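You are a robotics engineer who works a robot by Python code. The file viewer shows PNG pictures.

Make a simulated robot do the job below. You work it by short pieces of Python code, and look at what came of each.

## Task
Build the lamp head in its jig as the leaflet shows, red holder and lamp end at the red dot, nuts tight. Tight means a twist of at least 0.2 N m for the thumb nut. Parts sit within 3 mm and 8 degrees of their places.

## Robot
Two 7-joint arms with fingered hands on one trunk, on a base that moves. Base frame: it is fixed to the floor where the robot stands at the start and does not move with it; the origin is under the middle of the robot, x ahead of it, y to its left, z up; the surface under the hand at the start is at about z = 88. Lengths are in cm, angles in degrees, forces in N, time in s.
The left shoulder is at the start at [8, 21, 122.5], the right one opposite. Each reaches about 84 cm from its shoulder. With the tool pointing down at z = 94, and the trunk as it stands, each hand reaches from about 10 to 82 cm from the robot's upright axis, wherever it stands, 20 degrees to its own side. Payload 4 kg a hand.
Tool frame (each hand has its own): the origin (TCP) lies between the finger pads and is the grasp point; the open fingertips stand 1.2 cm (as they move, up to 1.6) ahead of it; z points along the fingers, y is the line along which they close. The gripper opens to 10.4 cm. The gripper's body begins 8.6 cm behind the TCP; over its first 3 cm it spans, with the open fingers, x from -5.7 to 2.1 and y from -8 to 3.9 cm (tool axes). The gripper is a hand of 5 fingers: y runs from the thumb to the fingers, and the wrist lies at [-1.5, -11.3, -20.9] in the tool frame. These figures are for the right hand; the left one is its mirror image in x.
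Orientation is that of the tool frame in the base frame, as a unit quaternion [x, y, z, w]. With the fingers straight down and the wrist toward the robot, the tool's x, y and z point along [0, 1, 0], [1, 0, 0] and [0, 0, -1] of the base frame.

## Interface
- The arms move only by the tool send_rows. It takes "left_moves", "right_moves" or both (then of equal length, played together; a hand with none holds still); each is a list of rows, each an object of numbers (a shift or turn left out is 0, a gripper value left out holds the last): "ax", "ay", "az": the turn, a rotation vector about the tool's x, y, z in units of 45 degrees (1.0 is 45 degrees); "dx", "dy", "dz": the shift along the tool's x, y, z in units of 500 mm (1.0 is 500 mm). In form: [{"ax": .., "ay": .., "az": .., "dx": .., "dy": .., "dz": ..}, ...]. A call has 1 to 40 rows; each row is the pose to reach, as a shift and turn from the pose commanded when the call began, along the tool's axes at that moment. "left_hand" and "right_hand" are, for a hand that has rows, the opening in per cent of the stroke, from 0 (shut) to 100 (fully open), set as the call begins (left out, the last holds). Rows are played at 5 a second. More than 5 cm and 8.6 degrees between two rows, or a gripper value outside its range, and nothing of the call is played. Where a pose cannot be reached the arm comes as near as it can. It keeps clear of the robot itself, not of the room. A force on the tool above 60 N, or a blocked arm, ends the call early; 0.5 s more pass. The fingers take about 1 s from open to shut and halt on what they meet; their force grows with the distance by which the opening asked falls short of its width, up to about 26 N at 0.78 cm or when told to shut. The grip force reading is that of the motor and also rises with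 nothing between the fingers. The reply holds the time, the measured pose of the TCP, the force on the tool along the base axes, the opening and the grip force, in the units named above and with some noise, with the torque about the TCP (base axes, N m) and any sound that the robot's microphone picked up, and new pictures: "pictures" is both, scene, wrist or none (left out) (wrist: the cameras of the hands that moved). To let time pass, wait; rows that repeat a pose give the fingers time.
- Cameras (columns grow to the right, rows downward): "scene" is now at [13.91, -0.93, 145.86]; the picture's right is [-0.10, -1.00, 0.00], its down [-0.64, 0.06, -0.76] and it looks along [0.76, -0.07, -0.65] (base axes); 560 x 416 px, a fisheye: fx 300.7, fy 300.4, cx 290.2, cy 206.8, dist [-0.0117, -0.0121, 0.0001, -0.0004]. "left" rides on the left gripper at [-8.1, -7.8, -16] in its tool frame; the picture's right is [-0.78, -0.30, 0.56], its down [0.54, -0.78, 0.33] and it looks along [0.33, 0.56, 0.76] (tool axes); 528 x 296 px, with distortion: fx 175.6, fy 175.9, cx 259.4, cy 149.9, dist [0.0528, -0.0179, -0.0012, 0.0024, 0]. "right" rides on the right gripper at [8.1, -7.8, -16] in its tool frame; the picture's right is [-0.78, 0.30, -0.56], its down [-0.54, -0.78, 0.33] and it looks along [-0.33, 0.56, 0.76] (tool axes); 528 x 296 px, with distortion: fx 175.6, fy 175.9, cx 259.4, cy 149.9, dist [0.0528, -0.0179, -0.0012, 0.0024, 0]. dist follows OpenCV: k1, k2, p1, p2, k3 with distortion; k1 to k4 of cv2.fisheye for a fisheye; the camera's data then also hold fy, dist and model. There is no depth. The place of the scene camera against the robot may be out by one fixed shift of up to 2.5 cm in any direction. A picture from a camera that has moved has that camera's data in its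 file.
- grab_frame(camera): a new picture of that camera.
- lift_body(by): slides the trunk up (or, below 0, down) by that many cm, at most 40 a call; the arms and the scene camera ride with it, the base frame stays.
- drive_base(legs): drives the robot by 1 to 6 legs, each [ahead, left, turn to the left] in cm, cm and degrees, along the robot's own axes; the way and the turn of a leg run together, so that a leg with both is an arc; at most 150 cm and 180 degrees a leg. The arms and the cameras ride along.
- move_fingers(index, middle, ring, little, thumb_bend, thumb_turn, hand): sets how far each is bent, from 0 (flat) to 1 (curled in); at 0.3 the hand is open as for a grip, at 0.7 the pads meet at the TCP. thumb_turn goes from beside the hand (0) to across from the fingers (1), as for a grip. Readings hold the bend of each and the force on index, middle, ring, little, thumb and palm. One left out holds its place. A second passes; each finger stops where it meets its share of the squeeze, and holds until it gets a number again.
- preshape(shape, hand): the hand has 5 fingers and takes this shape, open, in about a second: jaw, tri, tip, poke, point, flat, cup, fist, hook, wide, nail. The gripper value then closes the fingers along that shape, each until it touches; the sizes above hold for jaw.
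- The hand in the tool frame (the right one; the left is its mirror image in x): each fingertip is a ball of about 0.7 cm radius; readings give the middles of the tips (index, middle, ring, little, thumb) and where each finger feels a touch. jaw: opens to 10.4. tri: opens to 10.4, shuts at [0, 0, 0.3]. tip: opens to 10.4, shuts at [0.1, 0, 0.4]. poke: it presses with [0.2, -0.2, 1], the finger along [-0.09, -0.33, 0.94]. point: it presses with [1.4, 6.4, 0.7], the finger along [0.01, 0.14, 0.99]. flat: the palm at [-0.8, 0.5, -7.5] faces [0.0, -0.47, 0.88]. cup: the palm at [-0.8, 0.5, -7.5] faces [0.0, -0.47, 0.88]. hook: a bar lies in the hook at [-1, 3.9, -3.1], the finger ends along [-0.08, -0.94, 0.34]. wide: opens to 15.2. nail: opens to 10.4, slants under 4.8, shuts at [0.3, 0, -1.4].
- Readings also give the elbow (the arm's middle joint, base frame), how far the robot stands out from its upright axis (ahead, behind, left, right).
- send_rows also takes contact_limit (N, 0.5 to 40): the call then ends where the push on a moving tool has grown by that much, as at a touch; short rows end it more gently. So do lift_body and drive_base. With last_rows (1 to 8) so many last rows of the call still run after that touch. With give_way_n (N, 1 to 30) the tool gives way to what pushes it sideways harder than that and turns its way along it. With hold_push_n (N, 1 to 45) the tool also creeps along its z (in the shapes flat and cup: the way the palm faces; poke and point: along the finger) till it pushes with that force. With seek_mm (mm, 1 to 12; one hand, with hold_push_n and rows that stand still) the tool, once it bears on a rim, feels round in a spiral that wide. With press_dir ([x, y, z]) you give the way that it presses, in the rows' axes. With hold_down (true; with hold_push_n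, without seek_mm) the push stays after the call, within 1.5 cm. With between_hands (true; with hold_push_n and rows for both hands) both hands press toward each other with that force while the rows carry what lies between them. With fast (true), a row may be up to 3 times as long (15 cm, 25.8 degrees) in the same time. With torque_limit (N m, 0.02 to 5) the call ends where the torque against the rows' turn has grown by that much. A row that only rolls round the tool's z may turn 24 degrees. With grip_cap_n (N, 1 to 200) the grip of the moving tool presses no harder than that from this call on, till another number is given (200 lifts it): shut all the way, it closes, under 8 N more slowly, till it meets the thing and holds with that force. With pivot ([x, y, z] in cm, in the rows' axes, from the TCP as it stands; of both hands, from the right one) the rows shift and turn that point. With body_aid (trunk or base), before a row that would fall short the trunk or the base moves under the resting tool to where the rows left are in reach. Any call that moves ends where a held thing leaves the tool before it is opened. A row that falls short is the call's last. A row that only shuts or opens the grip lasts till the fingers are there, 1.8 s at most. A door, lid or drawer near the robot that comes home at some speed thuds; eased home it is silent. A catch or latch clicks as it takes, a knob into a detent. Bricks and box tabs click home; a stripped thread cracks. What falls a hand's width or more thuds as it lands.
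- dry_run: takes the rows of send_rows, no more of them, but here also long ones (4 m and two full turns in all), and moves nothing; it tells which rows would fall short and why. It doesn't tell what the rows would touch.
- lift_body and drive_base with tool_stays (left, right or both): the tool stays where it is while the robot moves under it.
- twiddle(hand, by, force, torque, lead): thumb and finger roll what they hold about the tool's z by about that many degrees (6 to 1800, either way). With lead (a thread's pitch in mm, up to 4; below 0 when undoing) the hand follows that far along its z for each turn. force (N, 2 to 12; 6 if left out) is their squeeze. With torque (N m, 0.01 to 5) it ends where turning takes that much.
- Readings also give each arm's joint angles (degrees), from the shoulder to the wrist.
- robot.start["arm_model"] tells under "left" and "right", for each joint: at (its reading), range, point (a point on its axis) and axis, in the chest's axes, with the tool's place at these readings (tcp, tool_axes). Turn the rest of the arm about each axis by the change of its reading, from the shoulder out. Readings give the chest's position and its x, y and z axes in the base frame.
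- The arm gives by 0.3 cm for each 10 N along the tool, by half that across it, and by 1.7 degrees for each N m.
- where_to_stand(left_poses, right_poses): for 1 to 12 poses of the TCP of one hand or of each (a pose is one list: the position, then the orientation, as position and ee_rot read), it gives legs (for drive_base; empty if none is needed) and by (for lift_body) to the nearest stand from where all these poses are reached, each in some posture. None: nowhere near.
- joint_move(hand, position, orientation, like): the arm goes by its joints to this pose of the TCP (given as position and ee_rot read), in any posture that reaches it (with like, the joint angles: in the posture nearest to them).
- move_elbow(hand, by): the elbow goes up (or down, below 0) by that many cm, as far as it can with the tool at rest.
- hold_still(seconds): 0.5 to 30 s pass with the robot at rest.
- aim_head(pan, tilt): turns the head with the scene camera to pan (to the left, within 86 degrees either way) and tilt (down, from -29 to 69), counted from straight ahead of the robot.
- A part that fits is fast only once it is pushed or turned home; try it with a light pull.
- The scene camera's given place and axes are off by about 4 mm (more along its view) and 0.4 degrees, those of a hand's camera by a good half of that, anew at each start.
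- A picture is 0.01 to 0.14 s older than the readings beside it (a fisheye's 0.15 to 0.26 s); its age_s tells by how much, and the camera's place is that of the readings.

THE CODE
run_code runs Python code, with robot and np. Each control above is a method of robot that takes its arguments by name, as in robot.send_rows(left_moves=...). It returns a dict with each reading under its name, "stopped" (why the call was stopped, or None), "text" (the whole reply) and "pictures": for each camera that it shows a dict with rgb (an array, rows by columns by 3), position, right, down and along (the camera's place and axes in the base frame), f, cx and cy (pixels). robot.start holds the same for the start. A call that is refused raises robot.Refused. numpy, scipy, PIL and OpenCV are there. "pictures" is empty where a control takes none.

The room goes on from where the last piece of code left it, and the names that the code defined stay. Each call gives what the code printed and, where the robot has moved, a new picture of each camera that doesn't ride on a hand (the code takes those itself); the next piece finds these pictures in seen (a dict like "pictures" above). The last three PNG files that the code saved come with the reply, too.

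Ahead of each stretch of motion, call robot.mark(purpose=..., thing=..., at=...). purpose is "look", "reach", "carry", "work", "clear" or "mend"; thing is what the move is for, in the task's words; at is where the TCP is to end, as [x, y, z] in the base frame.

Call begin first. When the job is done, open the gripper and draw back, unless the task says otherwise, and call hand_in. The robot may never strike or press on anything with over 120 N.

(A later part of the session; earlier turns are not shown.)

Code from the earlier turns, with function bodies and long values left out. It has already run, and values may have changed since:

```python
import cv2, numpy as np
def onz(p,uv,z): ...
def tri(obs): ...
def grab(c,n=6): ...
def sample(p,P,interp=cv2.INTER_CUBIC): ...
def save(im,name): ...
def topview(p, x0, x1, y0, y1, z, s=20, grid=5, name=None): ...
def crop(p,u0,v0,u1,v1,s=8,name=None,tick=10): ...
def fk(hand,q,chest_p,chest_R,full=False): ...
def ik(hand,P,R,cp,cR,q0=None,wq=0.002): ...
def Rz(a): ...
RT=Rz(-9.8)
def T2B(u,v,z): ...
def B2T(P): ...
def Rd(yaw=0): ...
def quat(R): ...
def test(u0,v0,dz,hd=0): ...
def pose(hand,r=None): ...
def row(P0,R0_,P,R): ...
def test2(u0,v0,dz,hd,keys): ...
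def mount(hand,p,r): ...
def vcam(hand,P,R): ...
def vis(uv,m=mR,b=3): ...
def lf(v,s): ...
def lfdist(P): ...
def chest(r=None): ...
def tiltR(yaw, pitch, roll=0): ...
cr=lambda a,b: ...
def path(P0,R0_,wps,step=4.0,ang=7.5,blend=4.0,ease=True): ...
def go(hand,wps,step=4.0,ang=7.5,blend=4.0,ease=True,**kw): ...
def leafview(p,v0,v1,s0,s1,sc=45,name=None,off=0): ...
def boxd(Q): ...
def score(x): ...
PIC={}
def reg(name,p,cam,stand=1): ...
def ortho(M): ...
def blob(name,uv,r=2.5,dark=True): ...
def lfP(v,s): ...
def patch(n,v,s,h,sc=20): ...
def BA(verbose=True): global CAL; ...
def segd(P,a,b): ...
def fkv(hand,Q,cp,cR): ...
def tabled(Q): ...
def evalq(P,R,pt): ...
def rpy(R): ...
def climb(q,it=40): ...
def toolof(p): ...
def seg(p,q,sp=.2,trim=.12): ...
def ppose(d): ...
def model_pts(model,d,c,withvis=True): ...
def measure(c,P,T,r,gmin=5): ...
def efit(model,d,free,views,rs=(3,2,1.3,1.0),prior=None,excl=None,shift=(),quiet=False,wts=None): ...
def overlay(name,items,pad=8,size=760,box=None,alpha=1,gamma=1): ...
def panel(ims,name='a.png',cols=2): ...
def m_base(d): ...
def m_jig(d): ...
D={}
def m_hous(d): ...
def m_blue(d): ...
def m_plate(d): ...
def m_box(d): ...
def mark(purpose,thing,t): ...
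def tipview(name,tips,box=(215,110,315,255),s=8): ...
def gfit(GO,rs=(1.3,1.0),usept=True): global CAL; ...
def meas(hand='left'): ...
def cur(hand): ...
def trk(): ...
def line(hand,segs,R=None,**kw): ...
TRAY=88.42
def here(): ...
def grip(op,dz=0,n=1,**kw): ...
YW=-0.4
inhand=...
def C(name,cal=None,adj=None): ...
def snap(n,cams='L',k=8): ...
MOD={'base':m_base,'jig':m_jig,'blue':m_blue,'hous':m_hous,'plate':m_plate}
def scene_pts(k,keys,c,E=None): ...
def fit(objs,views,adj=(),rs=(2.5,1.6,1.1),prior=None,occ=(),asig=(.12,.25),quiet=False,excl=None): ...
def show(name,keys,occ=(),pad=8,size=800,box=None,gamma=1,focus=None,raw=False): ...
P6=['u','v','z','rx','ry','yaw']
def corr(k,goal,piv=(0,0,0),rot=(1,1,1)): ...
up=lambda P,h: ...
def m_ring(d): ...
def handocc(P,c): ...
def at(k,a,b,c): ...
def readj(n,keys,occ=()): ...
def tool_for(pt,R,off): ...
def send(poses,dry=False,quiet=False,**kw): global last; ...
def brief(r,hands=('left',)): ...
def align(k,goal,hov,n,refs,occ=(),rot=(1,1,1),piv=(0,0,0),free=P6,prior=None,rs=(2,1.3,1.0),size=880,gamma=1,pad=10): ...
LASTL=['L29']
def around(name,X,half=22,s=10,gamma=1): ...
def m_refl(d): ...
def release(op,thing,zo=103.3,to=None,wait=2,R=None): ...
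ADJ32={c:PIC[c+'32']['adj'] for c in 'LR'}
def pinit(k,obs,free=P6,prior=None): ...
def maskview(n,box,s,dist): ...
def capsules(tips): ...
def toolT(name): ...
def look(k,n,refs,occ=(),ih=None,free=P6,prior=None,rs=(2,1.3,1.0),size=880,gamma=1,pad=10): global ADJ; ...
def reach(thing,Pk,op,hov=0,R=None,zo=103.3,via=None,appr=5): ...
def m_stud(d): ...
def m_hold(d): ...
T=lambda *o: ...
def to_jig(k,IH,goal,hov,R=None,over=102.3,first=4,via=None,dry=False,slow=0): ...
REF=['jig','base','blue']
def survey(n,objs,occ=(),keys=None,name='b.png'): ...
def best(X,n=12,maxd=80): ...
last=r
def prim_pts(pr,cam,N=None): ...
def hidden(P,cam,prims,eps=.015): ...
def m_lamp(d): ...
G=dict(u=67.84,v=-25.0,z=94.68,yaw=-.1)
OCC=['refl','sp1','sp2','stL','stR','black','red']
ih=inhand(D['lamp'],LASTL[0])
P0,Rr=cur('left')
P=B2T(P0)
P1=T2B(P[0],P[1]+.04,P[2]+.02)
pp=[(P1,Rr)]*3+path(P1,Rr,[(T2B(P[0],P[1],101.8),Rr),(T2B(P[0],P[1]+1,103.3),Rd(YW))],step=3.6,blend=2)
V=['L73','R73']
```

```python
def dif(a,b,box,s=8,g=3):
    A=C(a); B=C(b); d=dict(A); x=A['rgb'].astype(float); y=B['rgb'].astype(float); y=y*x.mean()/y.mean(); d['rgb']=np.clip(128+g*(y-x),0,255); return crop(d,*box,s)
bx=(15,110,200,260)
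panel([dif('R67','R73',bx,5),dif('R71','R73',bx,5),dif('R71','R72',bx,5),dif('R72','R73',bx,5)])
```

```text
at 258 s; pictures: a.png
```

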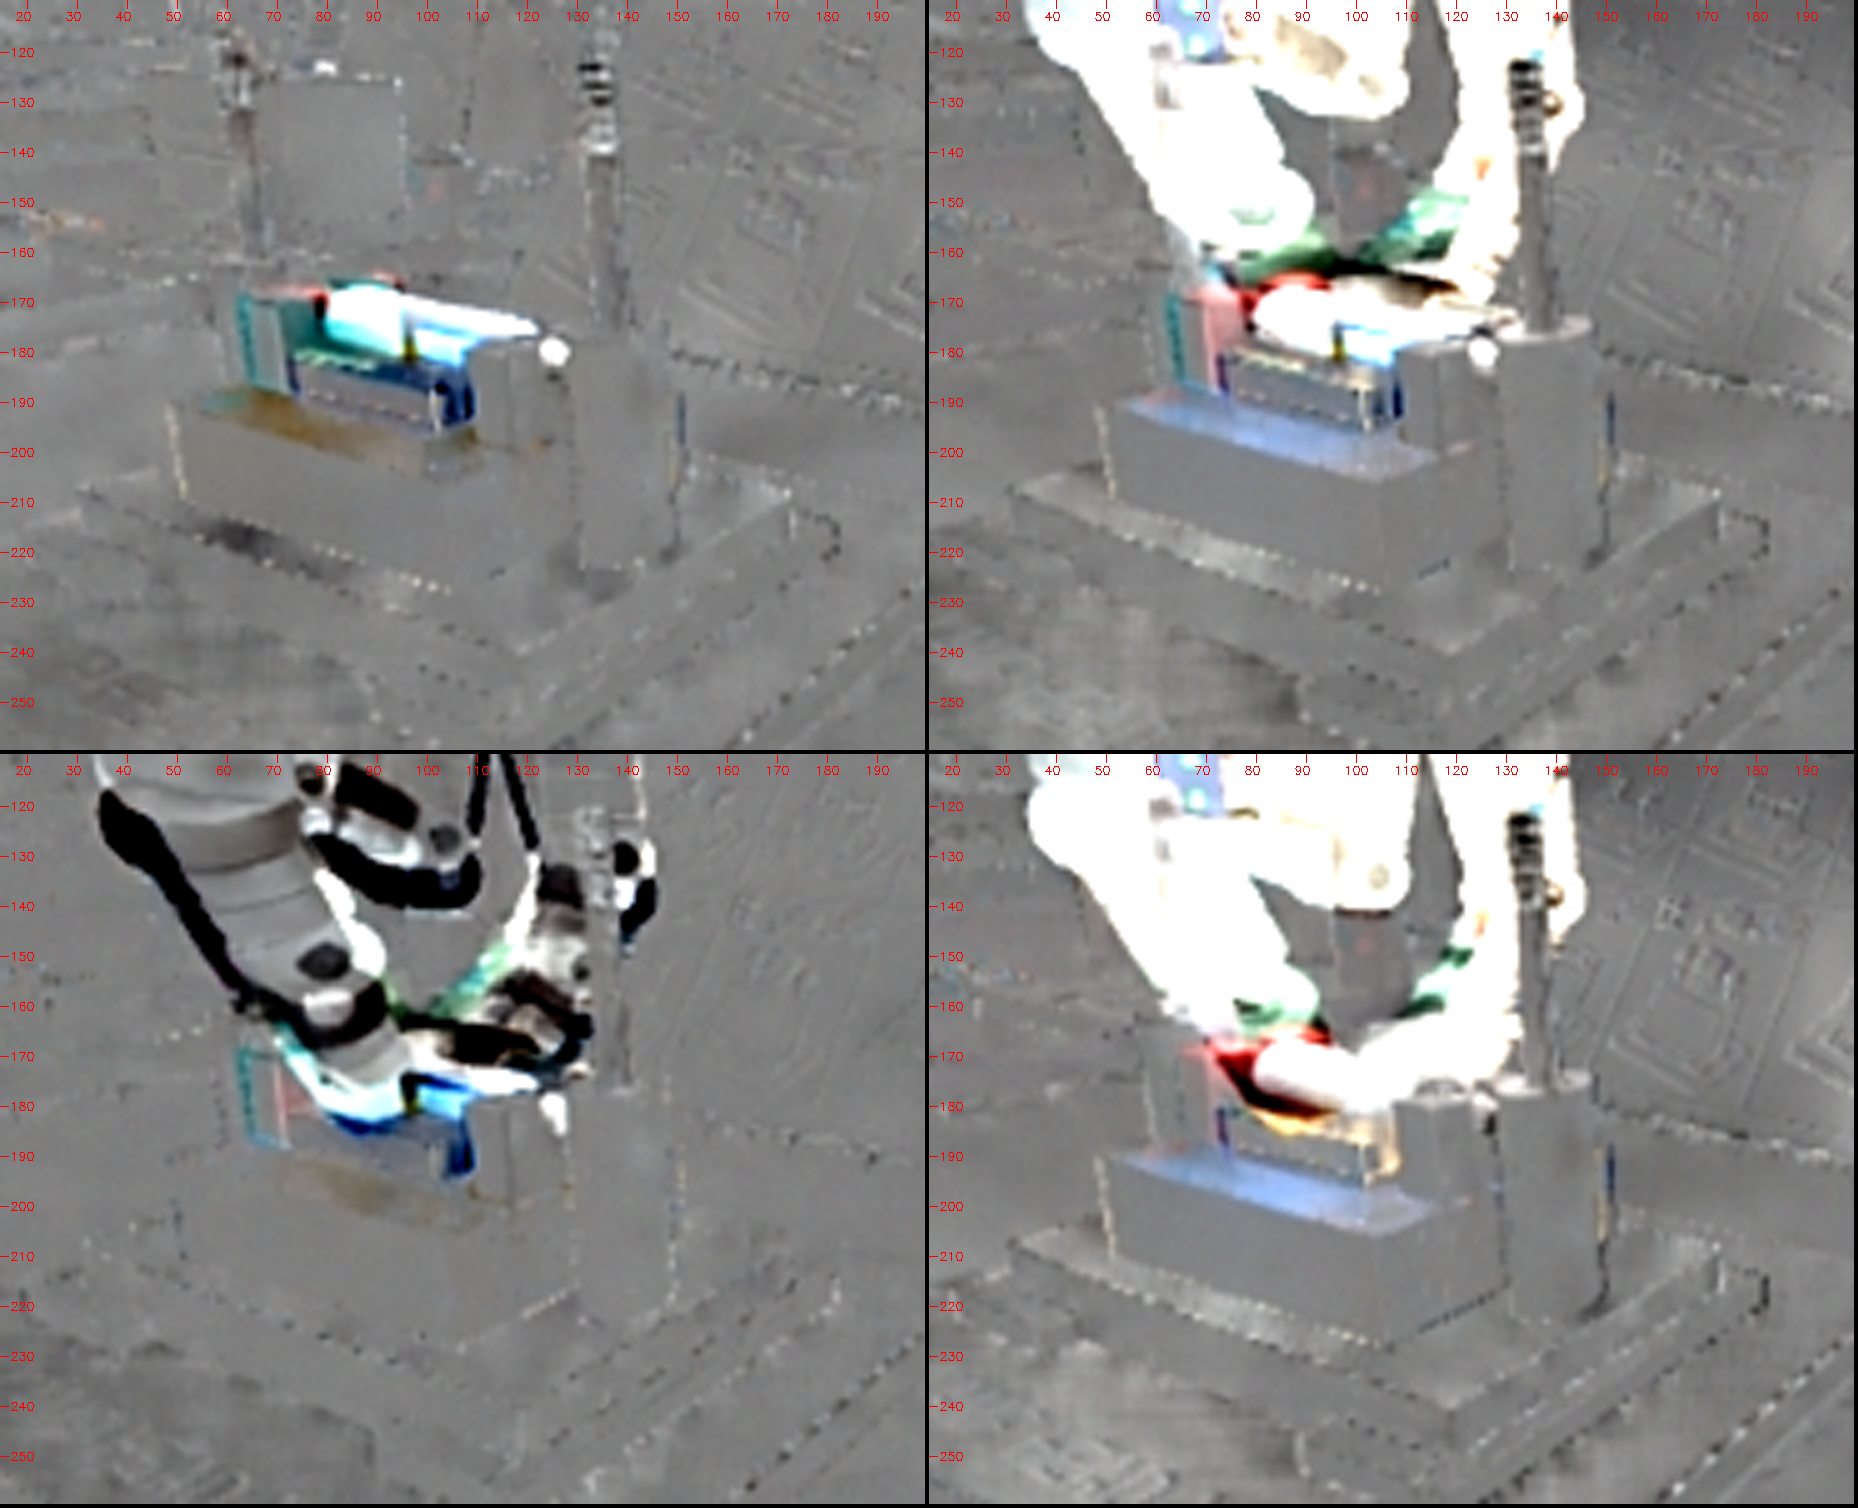

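```python
snap(73,'S',12)
V=['S73']
fit({'jig':[],'base':[],'blue':[],'red':[],'black':[]},V,adj=V,occ=['lamp','refl','sp1','sp2'],rs=(3,2,1.3,1))
D['lamp'].update(L=8.5)
for V in (['S73'],['L73'],['R73'],['S73','L73','R73']):
    d0=dict(D['lamp']); fit({'lamp':['v','l','L']},V,occ=['blue','refl','sp1','sp2','stL','stR','red','black'],rs=(1.3,1,1),prior={'L':.15,'l':.15})
    if len(V)==1: D['lamp']=d0
panel([show('S73',['lamp','red','black'],occ=['refl'],pad=10,size=1000,raw=True),show('S73',['lamp','red','black'],occ=['refl'],pad=10,size=1000),show('L73',['lamp'],occ=['red','black'],pad=6,size=1000,gamma=.7)],cols=2)
```

```text
adj {'S73': array([ 0.43,  0.04, -0.19,  0.09, -0.25,  0.25])}
 res 0.24
lamp v=-24.94(0.04) l=5.26(0.08) L=8.70(0.12) {'S73': 74}
 res 0.28
lamp v=-25.20(0.03) l=5.24(0.06) L=8.66(0.08) {'L73': 72}
 res 0.13
lamp v=-25.18(0.05) l=5.18(0.09) L=8.60(0.14) {'R73': 55}
 res 0.13
lamp v=-25.10(0.02) l=5.06(0.04) L=8.88(0.05) {'S73': 70, 'L73': 83, 'R73': 61}
 res 0.2
at 258 s; pictures: a.png
```

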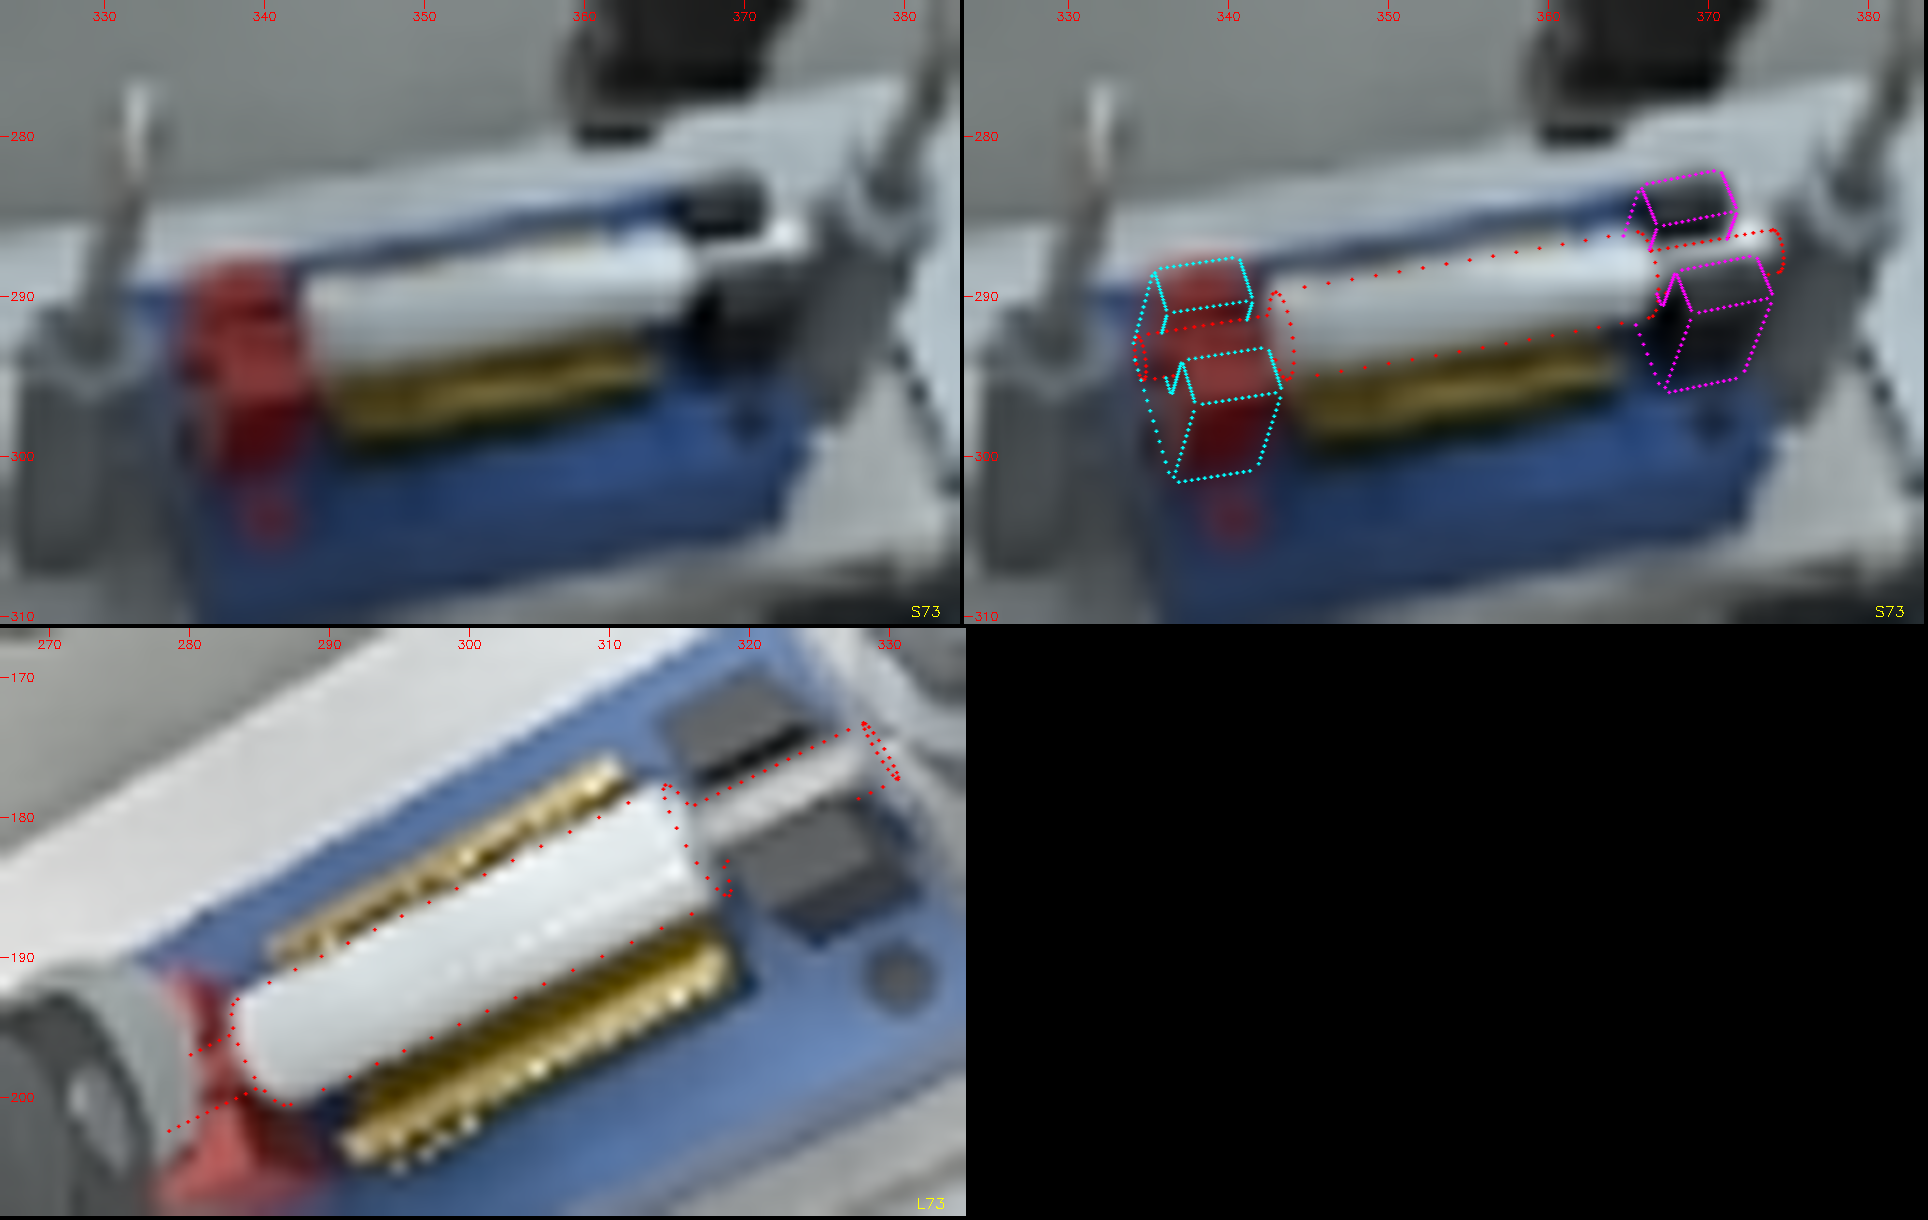

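```python
D['lamp'].update(v=-25.06,l=5.2,L=8.6)
for X in [(84,-12,97),(84,-26,97),(86,-30,102),(86,-40,102)]:
    print(X,[(t[1],t[0]) for t in best(X,10)])
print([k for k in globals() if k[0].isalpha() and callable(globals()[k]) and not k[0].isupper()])
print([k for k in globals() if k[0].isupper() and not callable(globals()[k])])
```

```text
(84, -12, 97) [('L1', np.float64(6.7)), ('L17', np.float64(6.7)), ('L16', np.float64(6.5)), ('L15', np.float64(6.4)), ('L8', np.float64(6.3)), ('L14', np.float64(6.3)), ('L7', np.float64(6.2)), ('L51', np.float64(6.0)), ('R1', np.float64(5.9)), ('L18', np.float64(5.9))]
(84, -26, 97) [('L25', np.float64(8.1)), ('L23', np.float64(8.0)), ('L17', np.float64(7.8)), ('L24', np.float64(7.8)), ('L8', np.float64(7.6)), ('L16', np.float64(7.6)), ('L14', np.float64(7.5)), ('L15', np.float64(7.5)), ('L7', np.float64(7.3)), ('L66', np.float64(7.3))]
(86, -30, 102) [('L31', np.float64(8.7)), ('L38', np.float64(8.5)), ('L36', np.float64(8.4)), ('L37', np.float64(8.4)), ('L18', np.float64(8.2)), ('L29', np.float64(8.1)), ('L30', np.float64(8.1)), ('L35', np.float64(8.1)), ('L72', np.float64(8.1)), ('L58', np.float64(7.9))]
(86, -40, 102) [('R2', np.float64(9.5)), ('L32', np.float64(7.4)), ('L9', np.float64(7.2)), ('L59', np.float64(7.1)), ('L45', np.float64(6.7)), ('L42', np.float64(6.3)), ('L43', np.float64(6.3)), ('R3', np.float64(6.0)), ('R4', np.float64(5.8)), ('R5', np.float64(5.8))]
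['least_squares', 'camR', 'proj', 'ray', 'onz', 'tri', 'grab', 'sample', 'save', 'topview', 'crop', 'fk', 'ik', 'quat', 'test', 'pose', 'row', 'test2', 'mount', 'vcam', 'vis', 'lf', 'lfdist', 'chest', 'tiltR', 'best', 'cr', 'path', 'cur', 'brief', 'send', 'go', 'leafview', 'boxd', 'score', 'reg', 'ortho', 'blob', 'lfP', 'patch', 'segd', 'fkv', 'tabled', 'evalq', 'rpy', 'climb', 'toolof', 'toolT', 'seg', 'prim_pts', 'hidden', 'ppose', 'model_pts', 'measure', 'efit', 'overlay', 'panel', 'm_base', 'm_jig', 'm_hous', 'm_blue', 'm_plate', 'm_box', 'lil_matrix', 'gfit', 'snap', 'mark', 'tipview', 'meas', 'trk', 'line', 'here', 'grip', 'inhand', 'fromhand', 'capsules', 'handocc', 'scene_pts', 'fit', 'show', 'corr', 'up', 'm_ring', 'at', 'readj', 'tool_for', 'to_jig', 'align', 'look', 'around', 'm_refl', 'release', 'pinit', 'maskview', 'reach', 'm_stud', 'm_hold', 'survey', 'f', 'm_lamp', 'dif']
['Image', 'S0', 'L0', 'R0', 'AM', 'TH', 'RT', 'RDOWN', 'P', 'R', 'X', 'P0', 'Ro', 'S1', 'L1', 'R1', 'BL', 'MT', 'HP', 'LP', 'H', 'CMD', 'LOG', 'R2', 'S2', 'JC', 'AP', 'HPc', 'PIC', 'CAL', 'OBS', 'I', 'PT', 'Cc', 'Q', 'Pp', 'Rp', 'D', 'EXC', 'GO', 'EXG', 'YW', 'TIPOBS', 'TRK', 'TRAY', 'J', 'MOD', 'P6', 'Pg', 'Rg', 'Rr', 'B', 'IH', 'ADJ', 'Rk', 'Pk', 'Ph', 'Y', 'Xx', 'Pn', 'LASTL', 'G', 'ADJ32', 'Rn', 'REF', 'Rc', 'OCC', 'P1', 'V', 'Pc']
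at 258 s; pictures: none, as the robot has not moved
```

```python
def lv(n,v0,v1,s0,s1,sc):
    p=dict(C(n)); 
    for k in ['position','right','down','along']: p[k]=RT@p[k]
    im=np.clip(leafview(p,v0,v1,s0,s1,sc),0,255).astype(np.uint8).copy(); cv2.putText(im,n,(5,15),0,.5,(255,255,0),1); return im
panel([lv(n,-4,-48,0,22,40) for n in ['L73','R2']],'a.png',1)
panel([lv(n,-4,-48,0,22,40) for n in ['L67','L1']],'b.png',1)
```

```text
at 258 s; pictures: a.png, b.png
```

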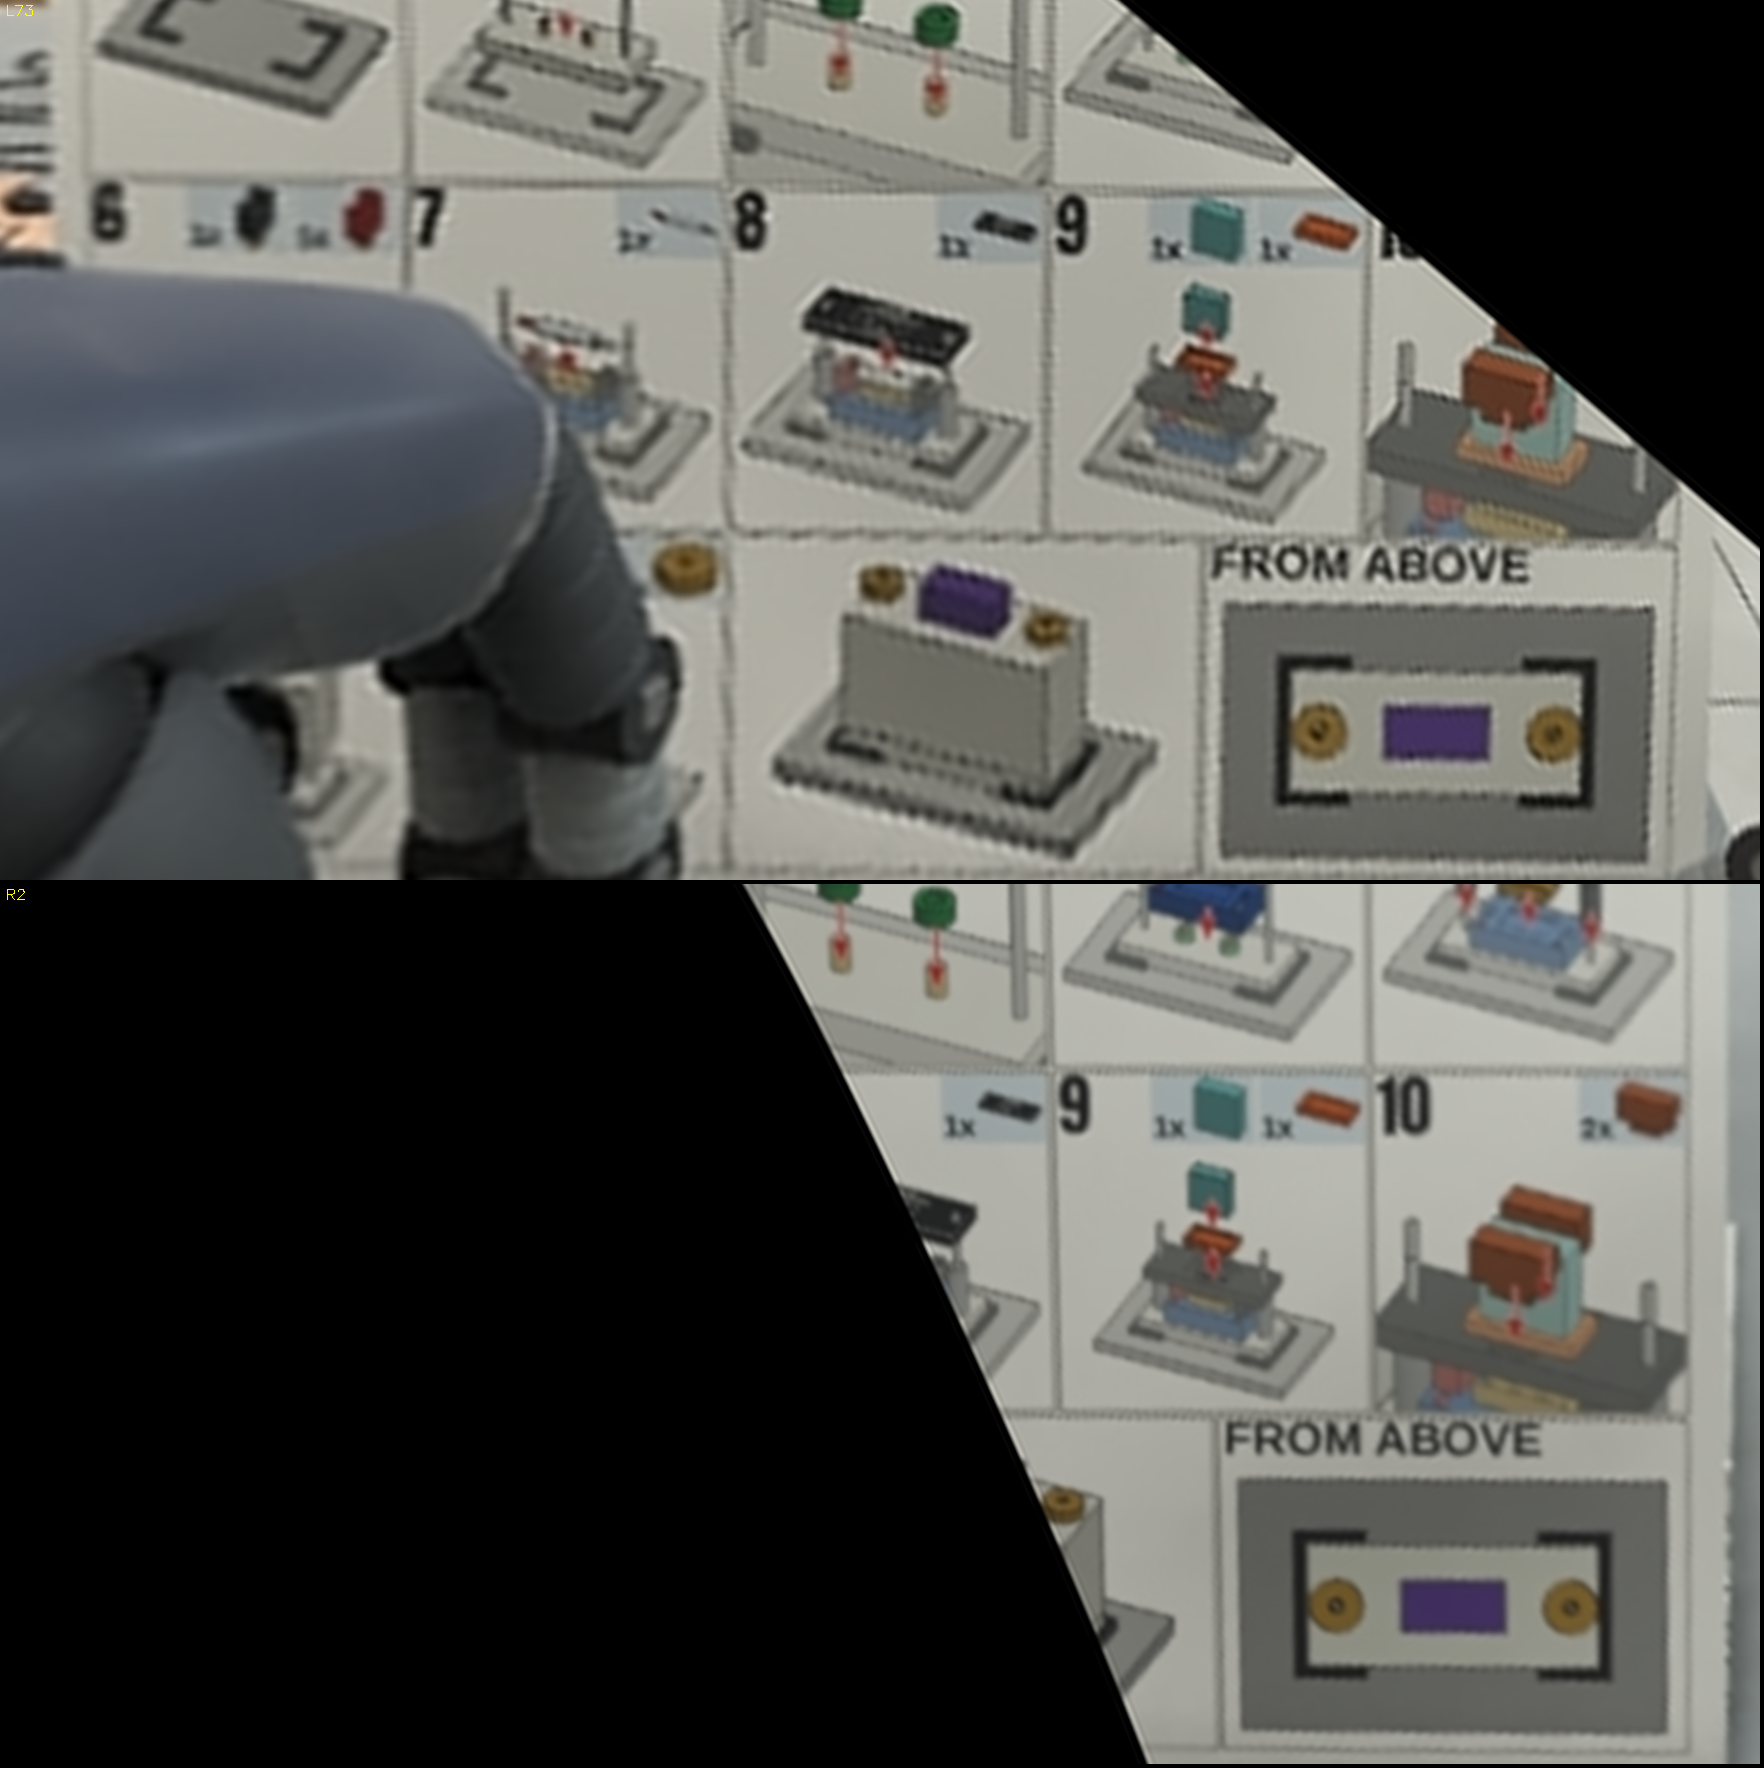

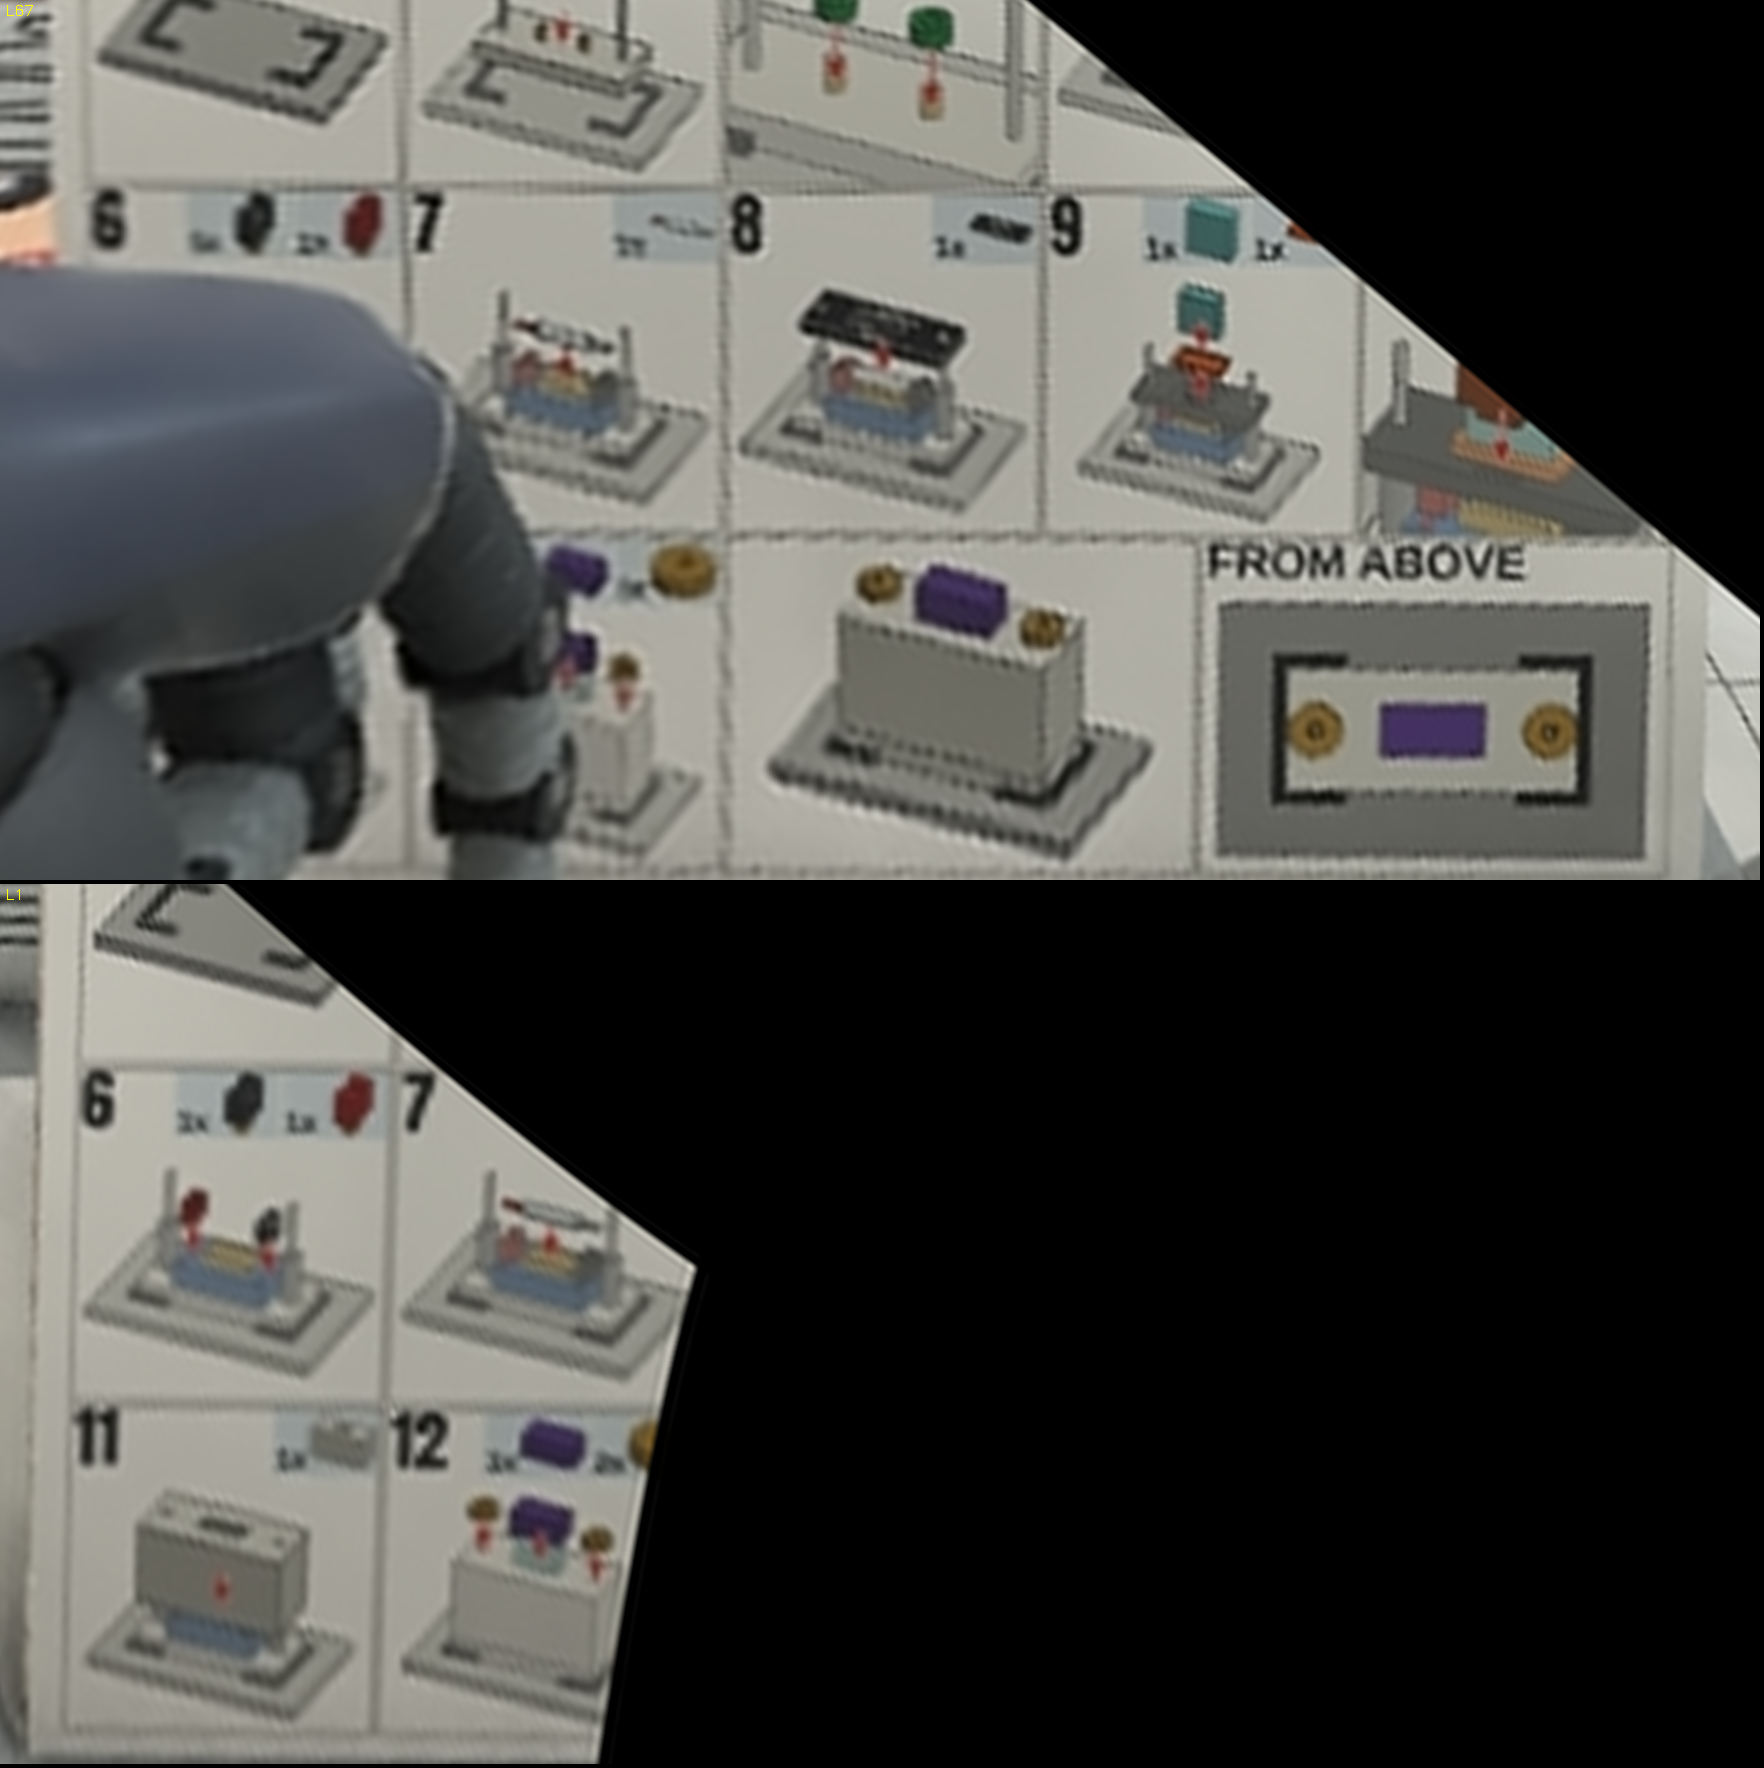

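```python
Pk=np.array([80.58,14.44,89.7]); R=Rd(YW)
mark('reach','black plate',Pk)
wp=[(T2B(69,-8,103.3),R),(T2B(Pk[0]-1,Pk[1]-4,99.5),R),(T2B(*up(Pk,5)),R),(T2B(*up(Pk,2.0)),R)]
t=go('left',wp,blend=3,dry=True); print(t)
if 'short' not in t:
    go('left',wp,blend=3,left_hand=60); trk(); print(last['left_fingertips'])
    snap(74,'L',12); PIC['L74']['adj']=ADJ32['L'].copy()
    fit({'plate':['u','v','yaw']},['L74'],rs=(3,2,1.2))
    panel([show('L74',['plate'],pad=15,size=1100,gamma=.6)],'a.png',1)
    panel([show('L74',['plate'],pad=15,size=1100,gamma=.5,raw=True)],'b.png',1)
```

```text
every row is in reach
left fingertips at the last pose, as now bent (base frame): [[83.4, -0.8, 91.0], [83.8, 0.9, 91.0], [81.3, 3.0, 97.0], [81.4, 4.1, 97.6], [79.6, 0.7, 91.1]]
t=261.7 stopped=no
 left T=[80.43 14.4  91.52] rpy=[-0.36  0.04 -0.39] F=[-0.65  0.8  -0.6 ] M=[ 0.   -0.01  0.  ] w=6.27 gf=0.0 ff=[0.1, 0.0, 0.1, 0.0, 0.0, 0.0] q=[ 51.  73. -96.  96.  42. -64.  59.]
 trk [-0.15 -0.04 -0.18 -0.36  0.05  0.01]
[[-0.89, 3.81, 0.41], [0.88, 3.83, 0.38], [2.46, -0.74, -5.59], [3.58, -0.86, -6.23], [0.0, -3.96, 0.27]]
plate u=80.54(0.01) v=14.28(0.01) yaw=-0.26(0.16) {'L74': 211}
 res 0.14
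at 262 s; pictures: scene, a.png, b.png
```

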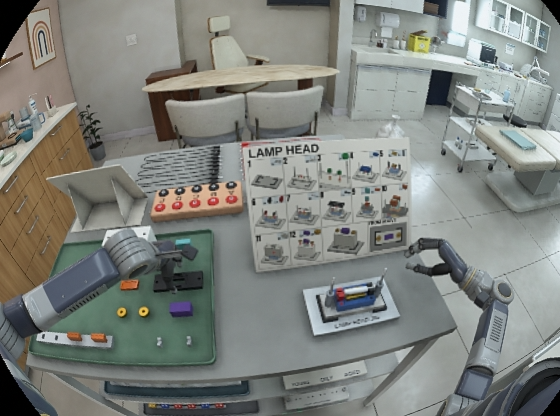

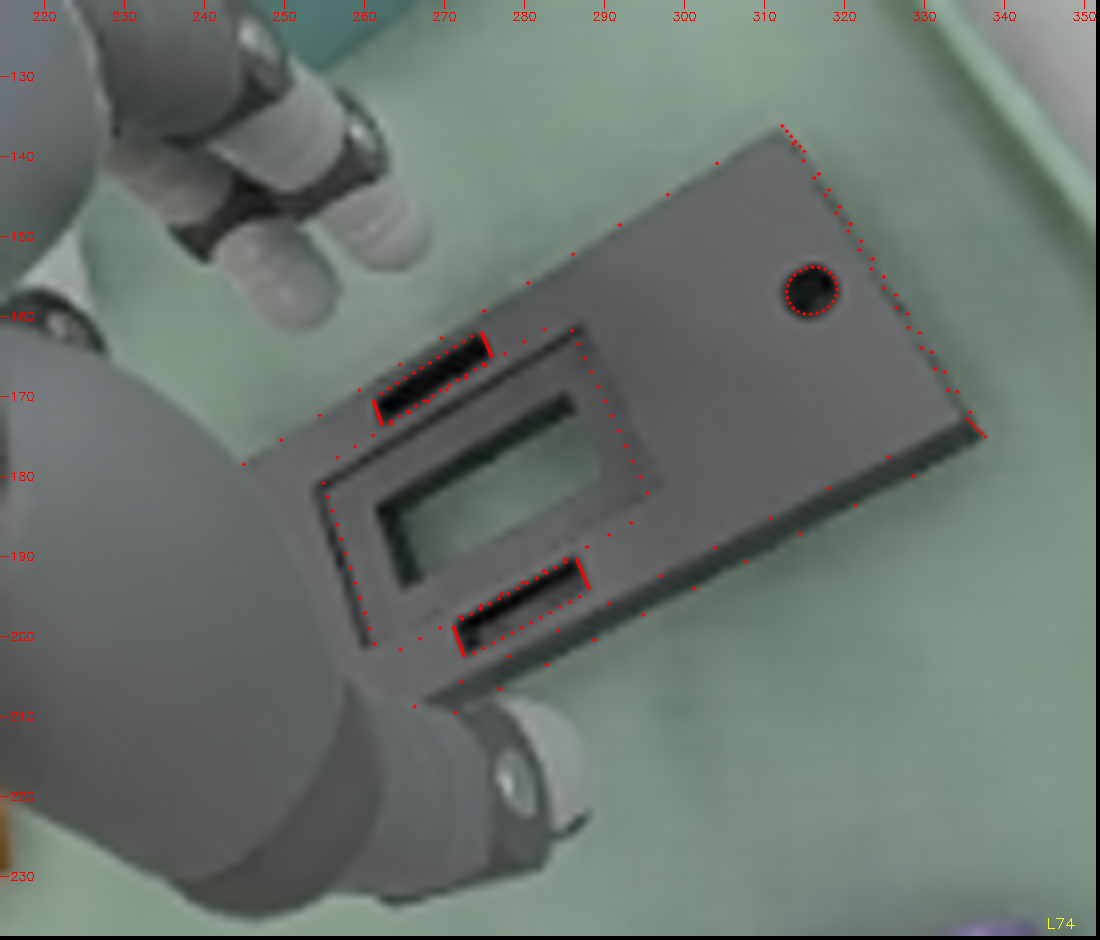

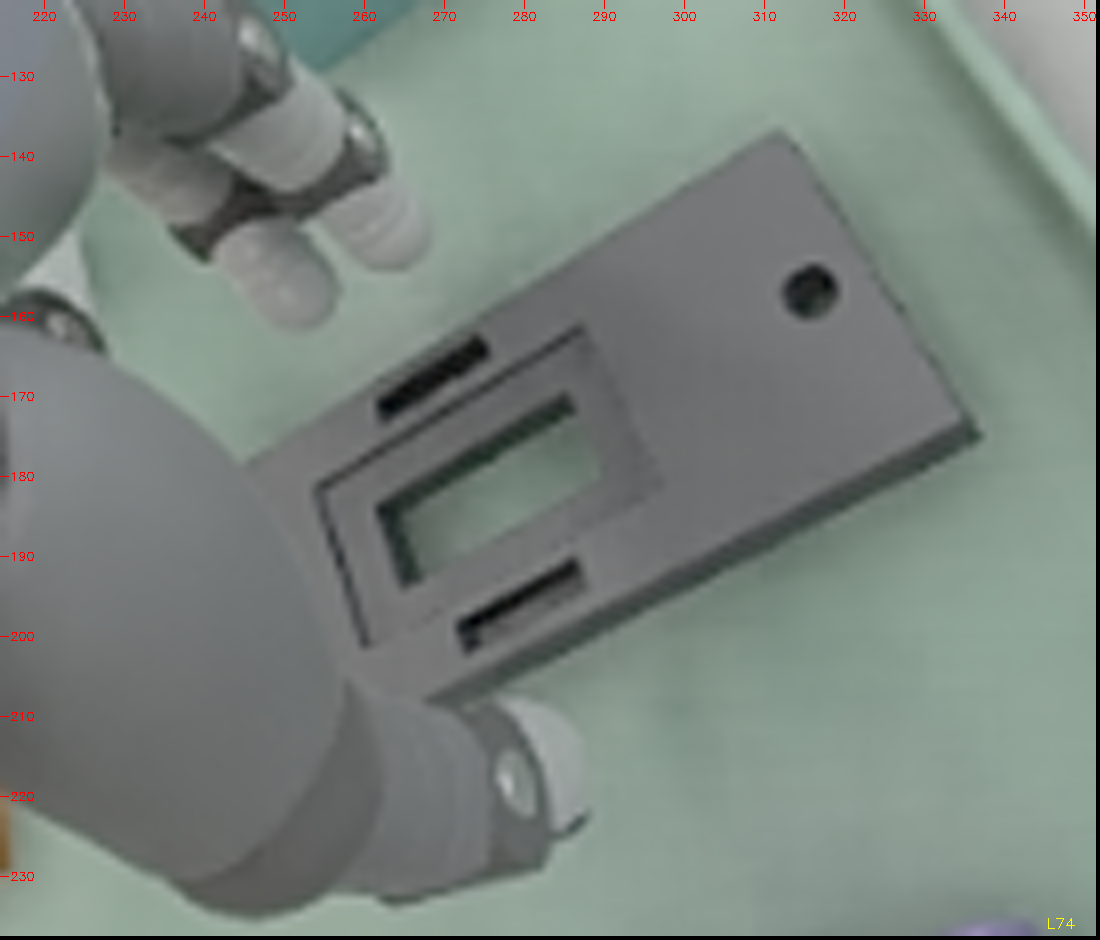

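```python
def m_plate(d):
    A,B,h=d['A'],d['B'],d['h']; rd=d['rd']; a,b=d['a'],d['b']
    o=[('rect',0,0,h,A,B),('rect',0,0,0,A,B),('occ',0,0,0,h-rd,A,B)]
    for s in(1,-1):
        o+=[('occ',s*(A+a)/4,0,0,h,(A-a)/2,B),('occ',0,s*(B+b)/4,0,h,A,(B-b)/2),('circ',0,s*d['sb'],h,d['r']),('rect',s*d['ta'],0,h,d['tw'],d['tl'])]
        for t in(1,-1): o.append(('seg',(s*A/2,t*B/2,0),(s*A/2,t*B/2,h)))
    o+=[('rect',0,0,h,a,b),('rect',0,0,h-rd,a,b),('rect',0,0,h-rd,d['wa'],d['wb'])]
    return o
MOD['plate']=m_plate
D['plate'].update(z=TRAY,h=1.0,a=2.7,b=4.7,rd=.25,wa=1.4,wb=3.4,rx=0,ry=0)
c=C('L74')
for nm,uv,z in [('rec',(287.3,160.8),89.42),('rec',(253.5,181),89.42),('rec',(259.8,201.8),89.42),('rec',(297.5,181),89.42),('win',(285.5,169.3),89.2),('win',(261,183.8),89.2),('win',(264.5,194.3),89.2),('cor',(312,136.3),89.42),('cor',(335.3,172.3),89.42),('bot',(337.3,175),88.42)]:
    print(nm,onz(c,uv,z))
fit({'plate':['u','v','yaw','h','A','a','b','rd','wa','wb','ta','tw','tl','r','B']},['L74'],rs=(1.5,1,1),prior={'rd':.1,'B':.1,'A':.1})
panel([show('L74',['plate'],pad=5,size=1400,gamma=.6,box=(235,130,345,215))],'a.png',1)
```

```text
rec [81.99 11.81 89.42]
rec [82.08 16.93 89.42]
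rec [79.31 16.96 89.42]
rec [79.28 11.75 89.42]
win [81.28 12.5  89.2 ]
win [81.32 16.16 89.2 ]
win [79.91 16.17 89.2 ]
cor [82.97  8.03 89.42]
cor [78.22  8.   89.42]
bot [78.2   8.05 88.42]
plate u=80.57(0.02) v=14.30(0.02) yaw=-0.25(0.13) h=1.13(0.05) A=4.77(0.03) a=2.75(0.03) b=4.99(0.07) rd=0.28(0.03) wa=1.42(0.03) wb=3.60(0.04) ta=1.87(0.01) tw=0.50(0.02) tl=2.11(0.02) r=0.37(0.01) B=12.61(0.04) {'L74': 285}
 res 0.09
at 262 s; pictures: a.png
```

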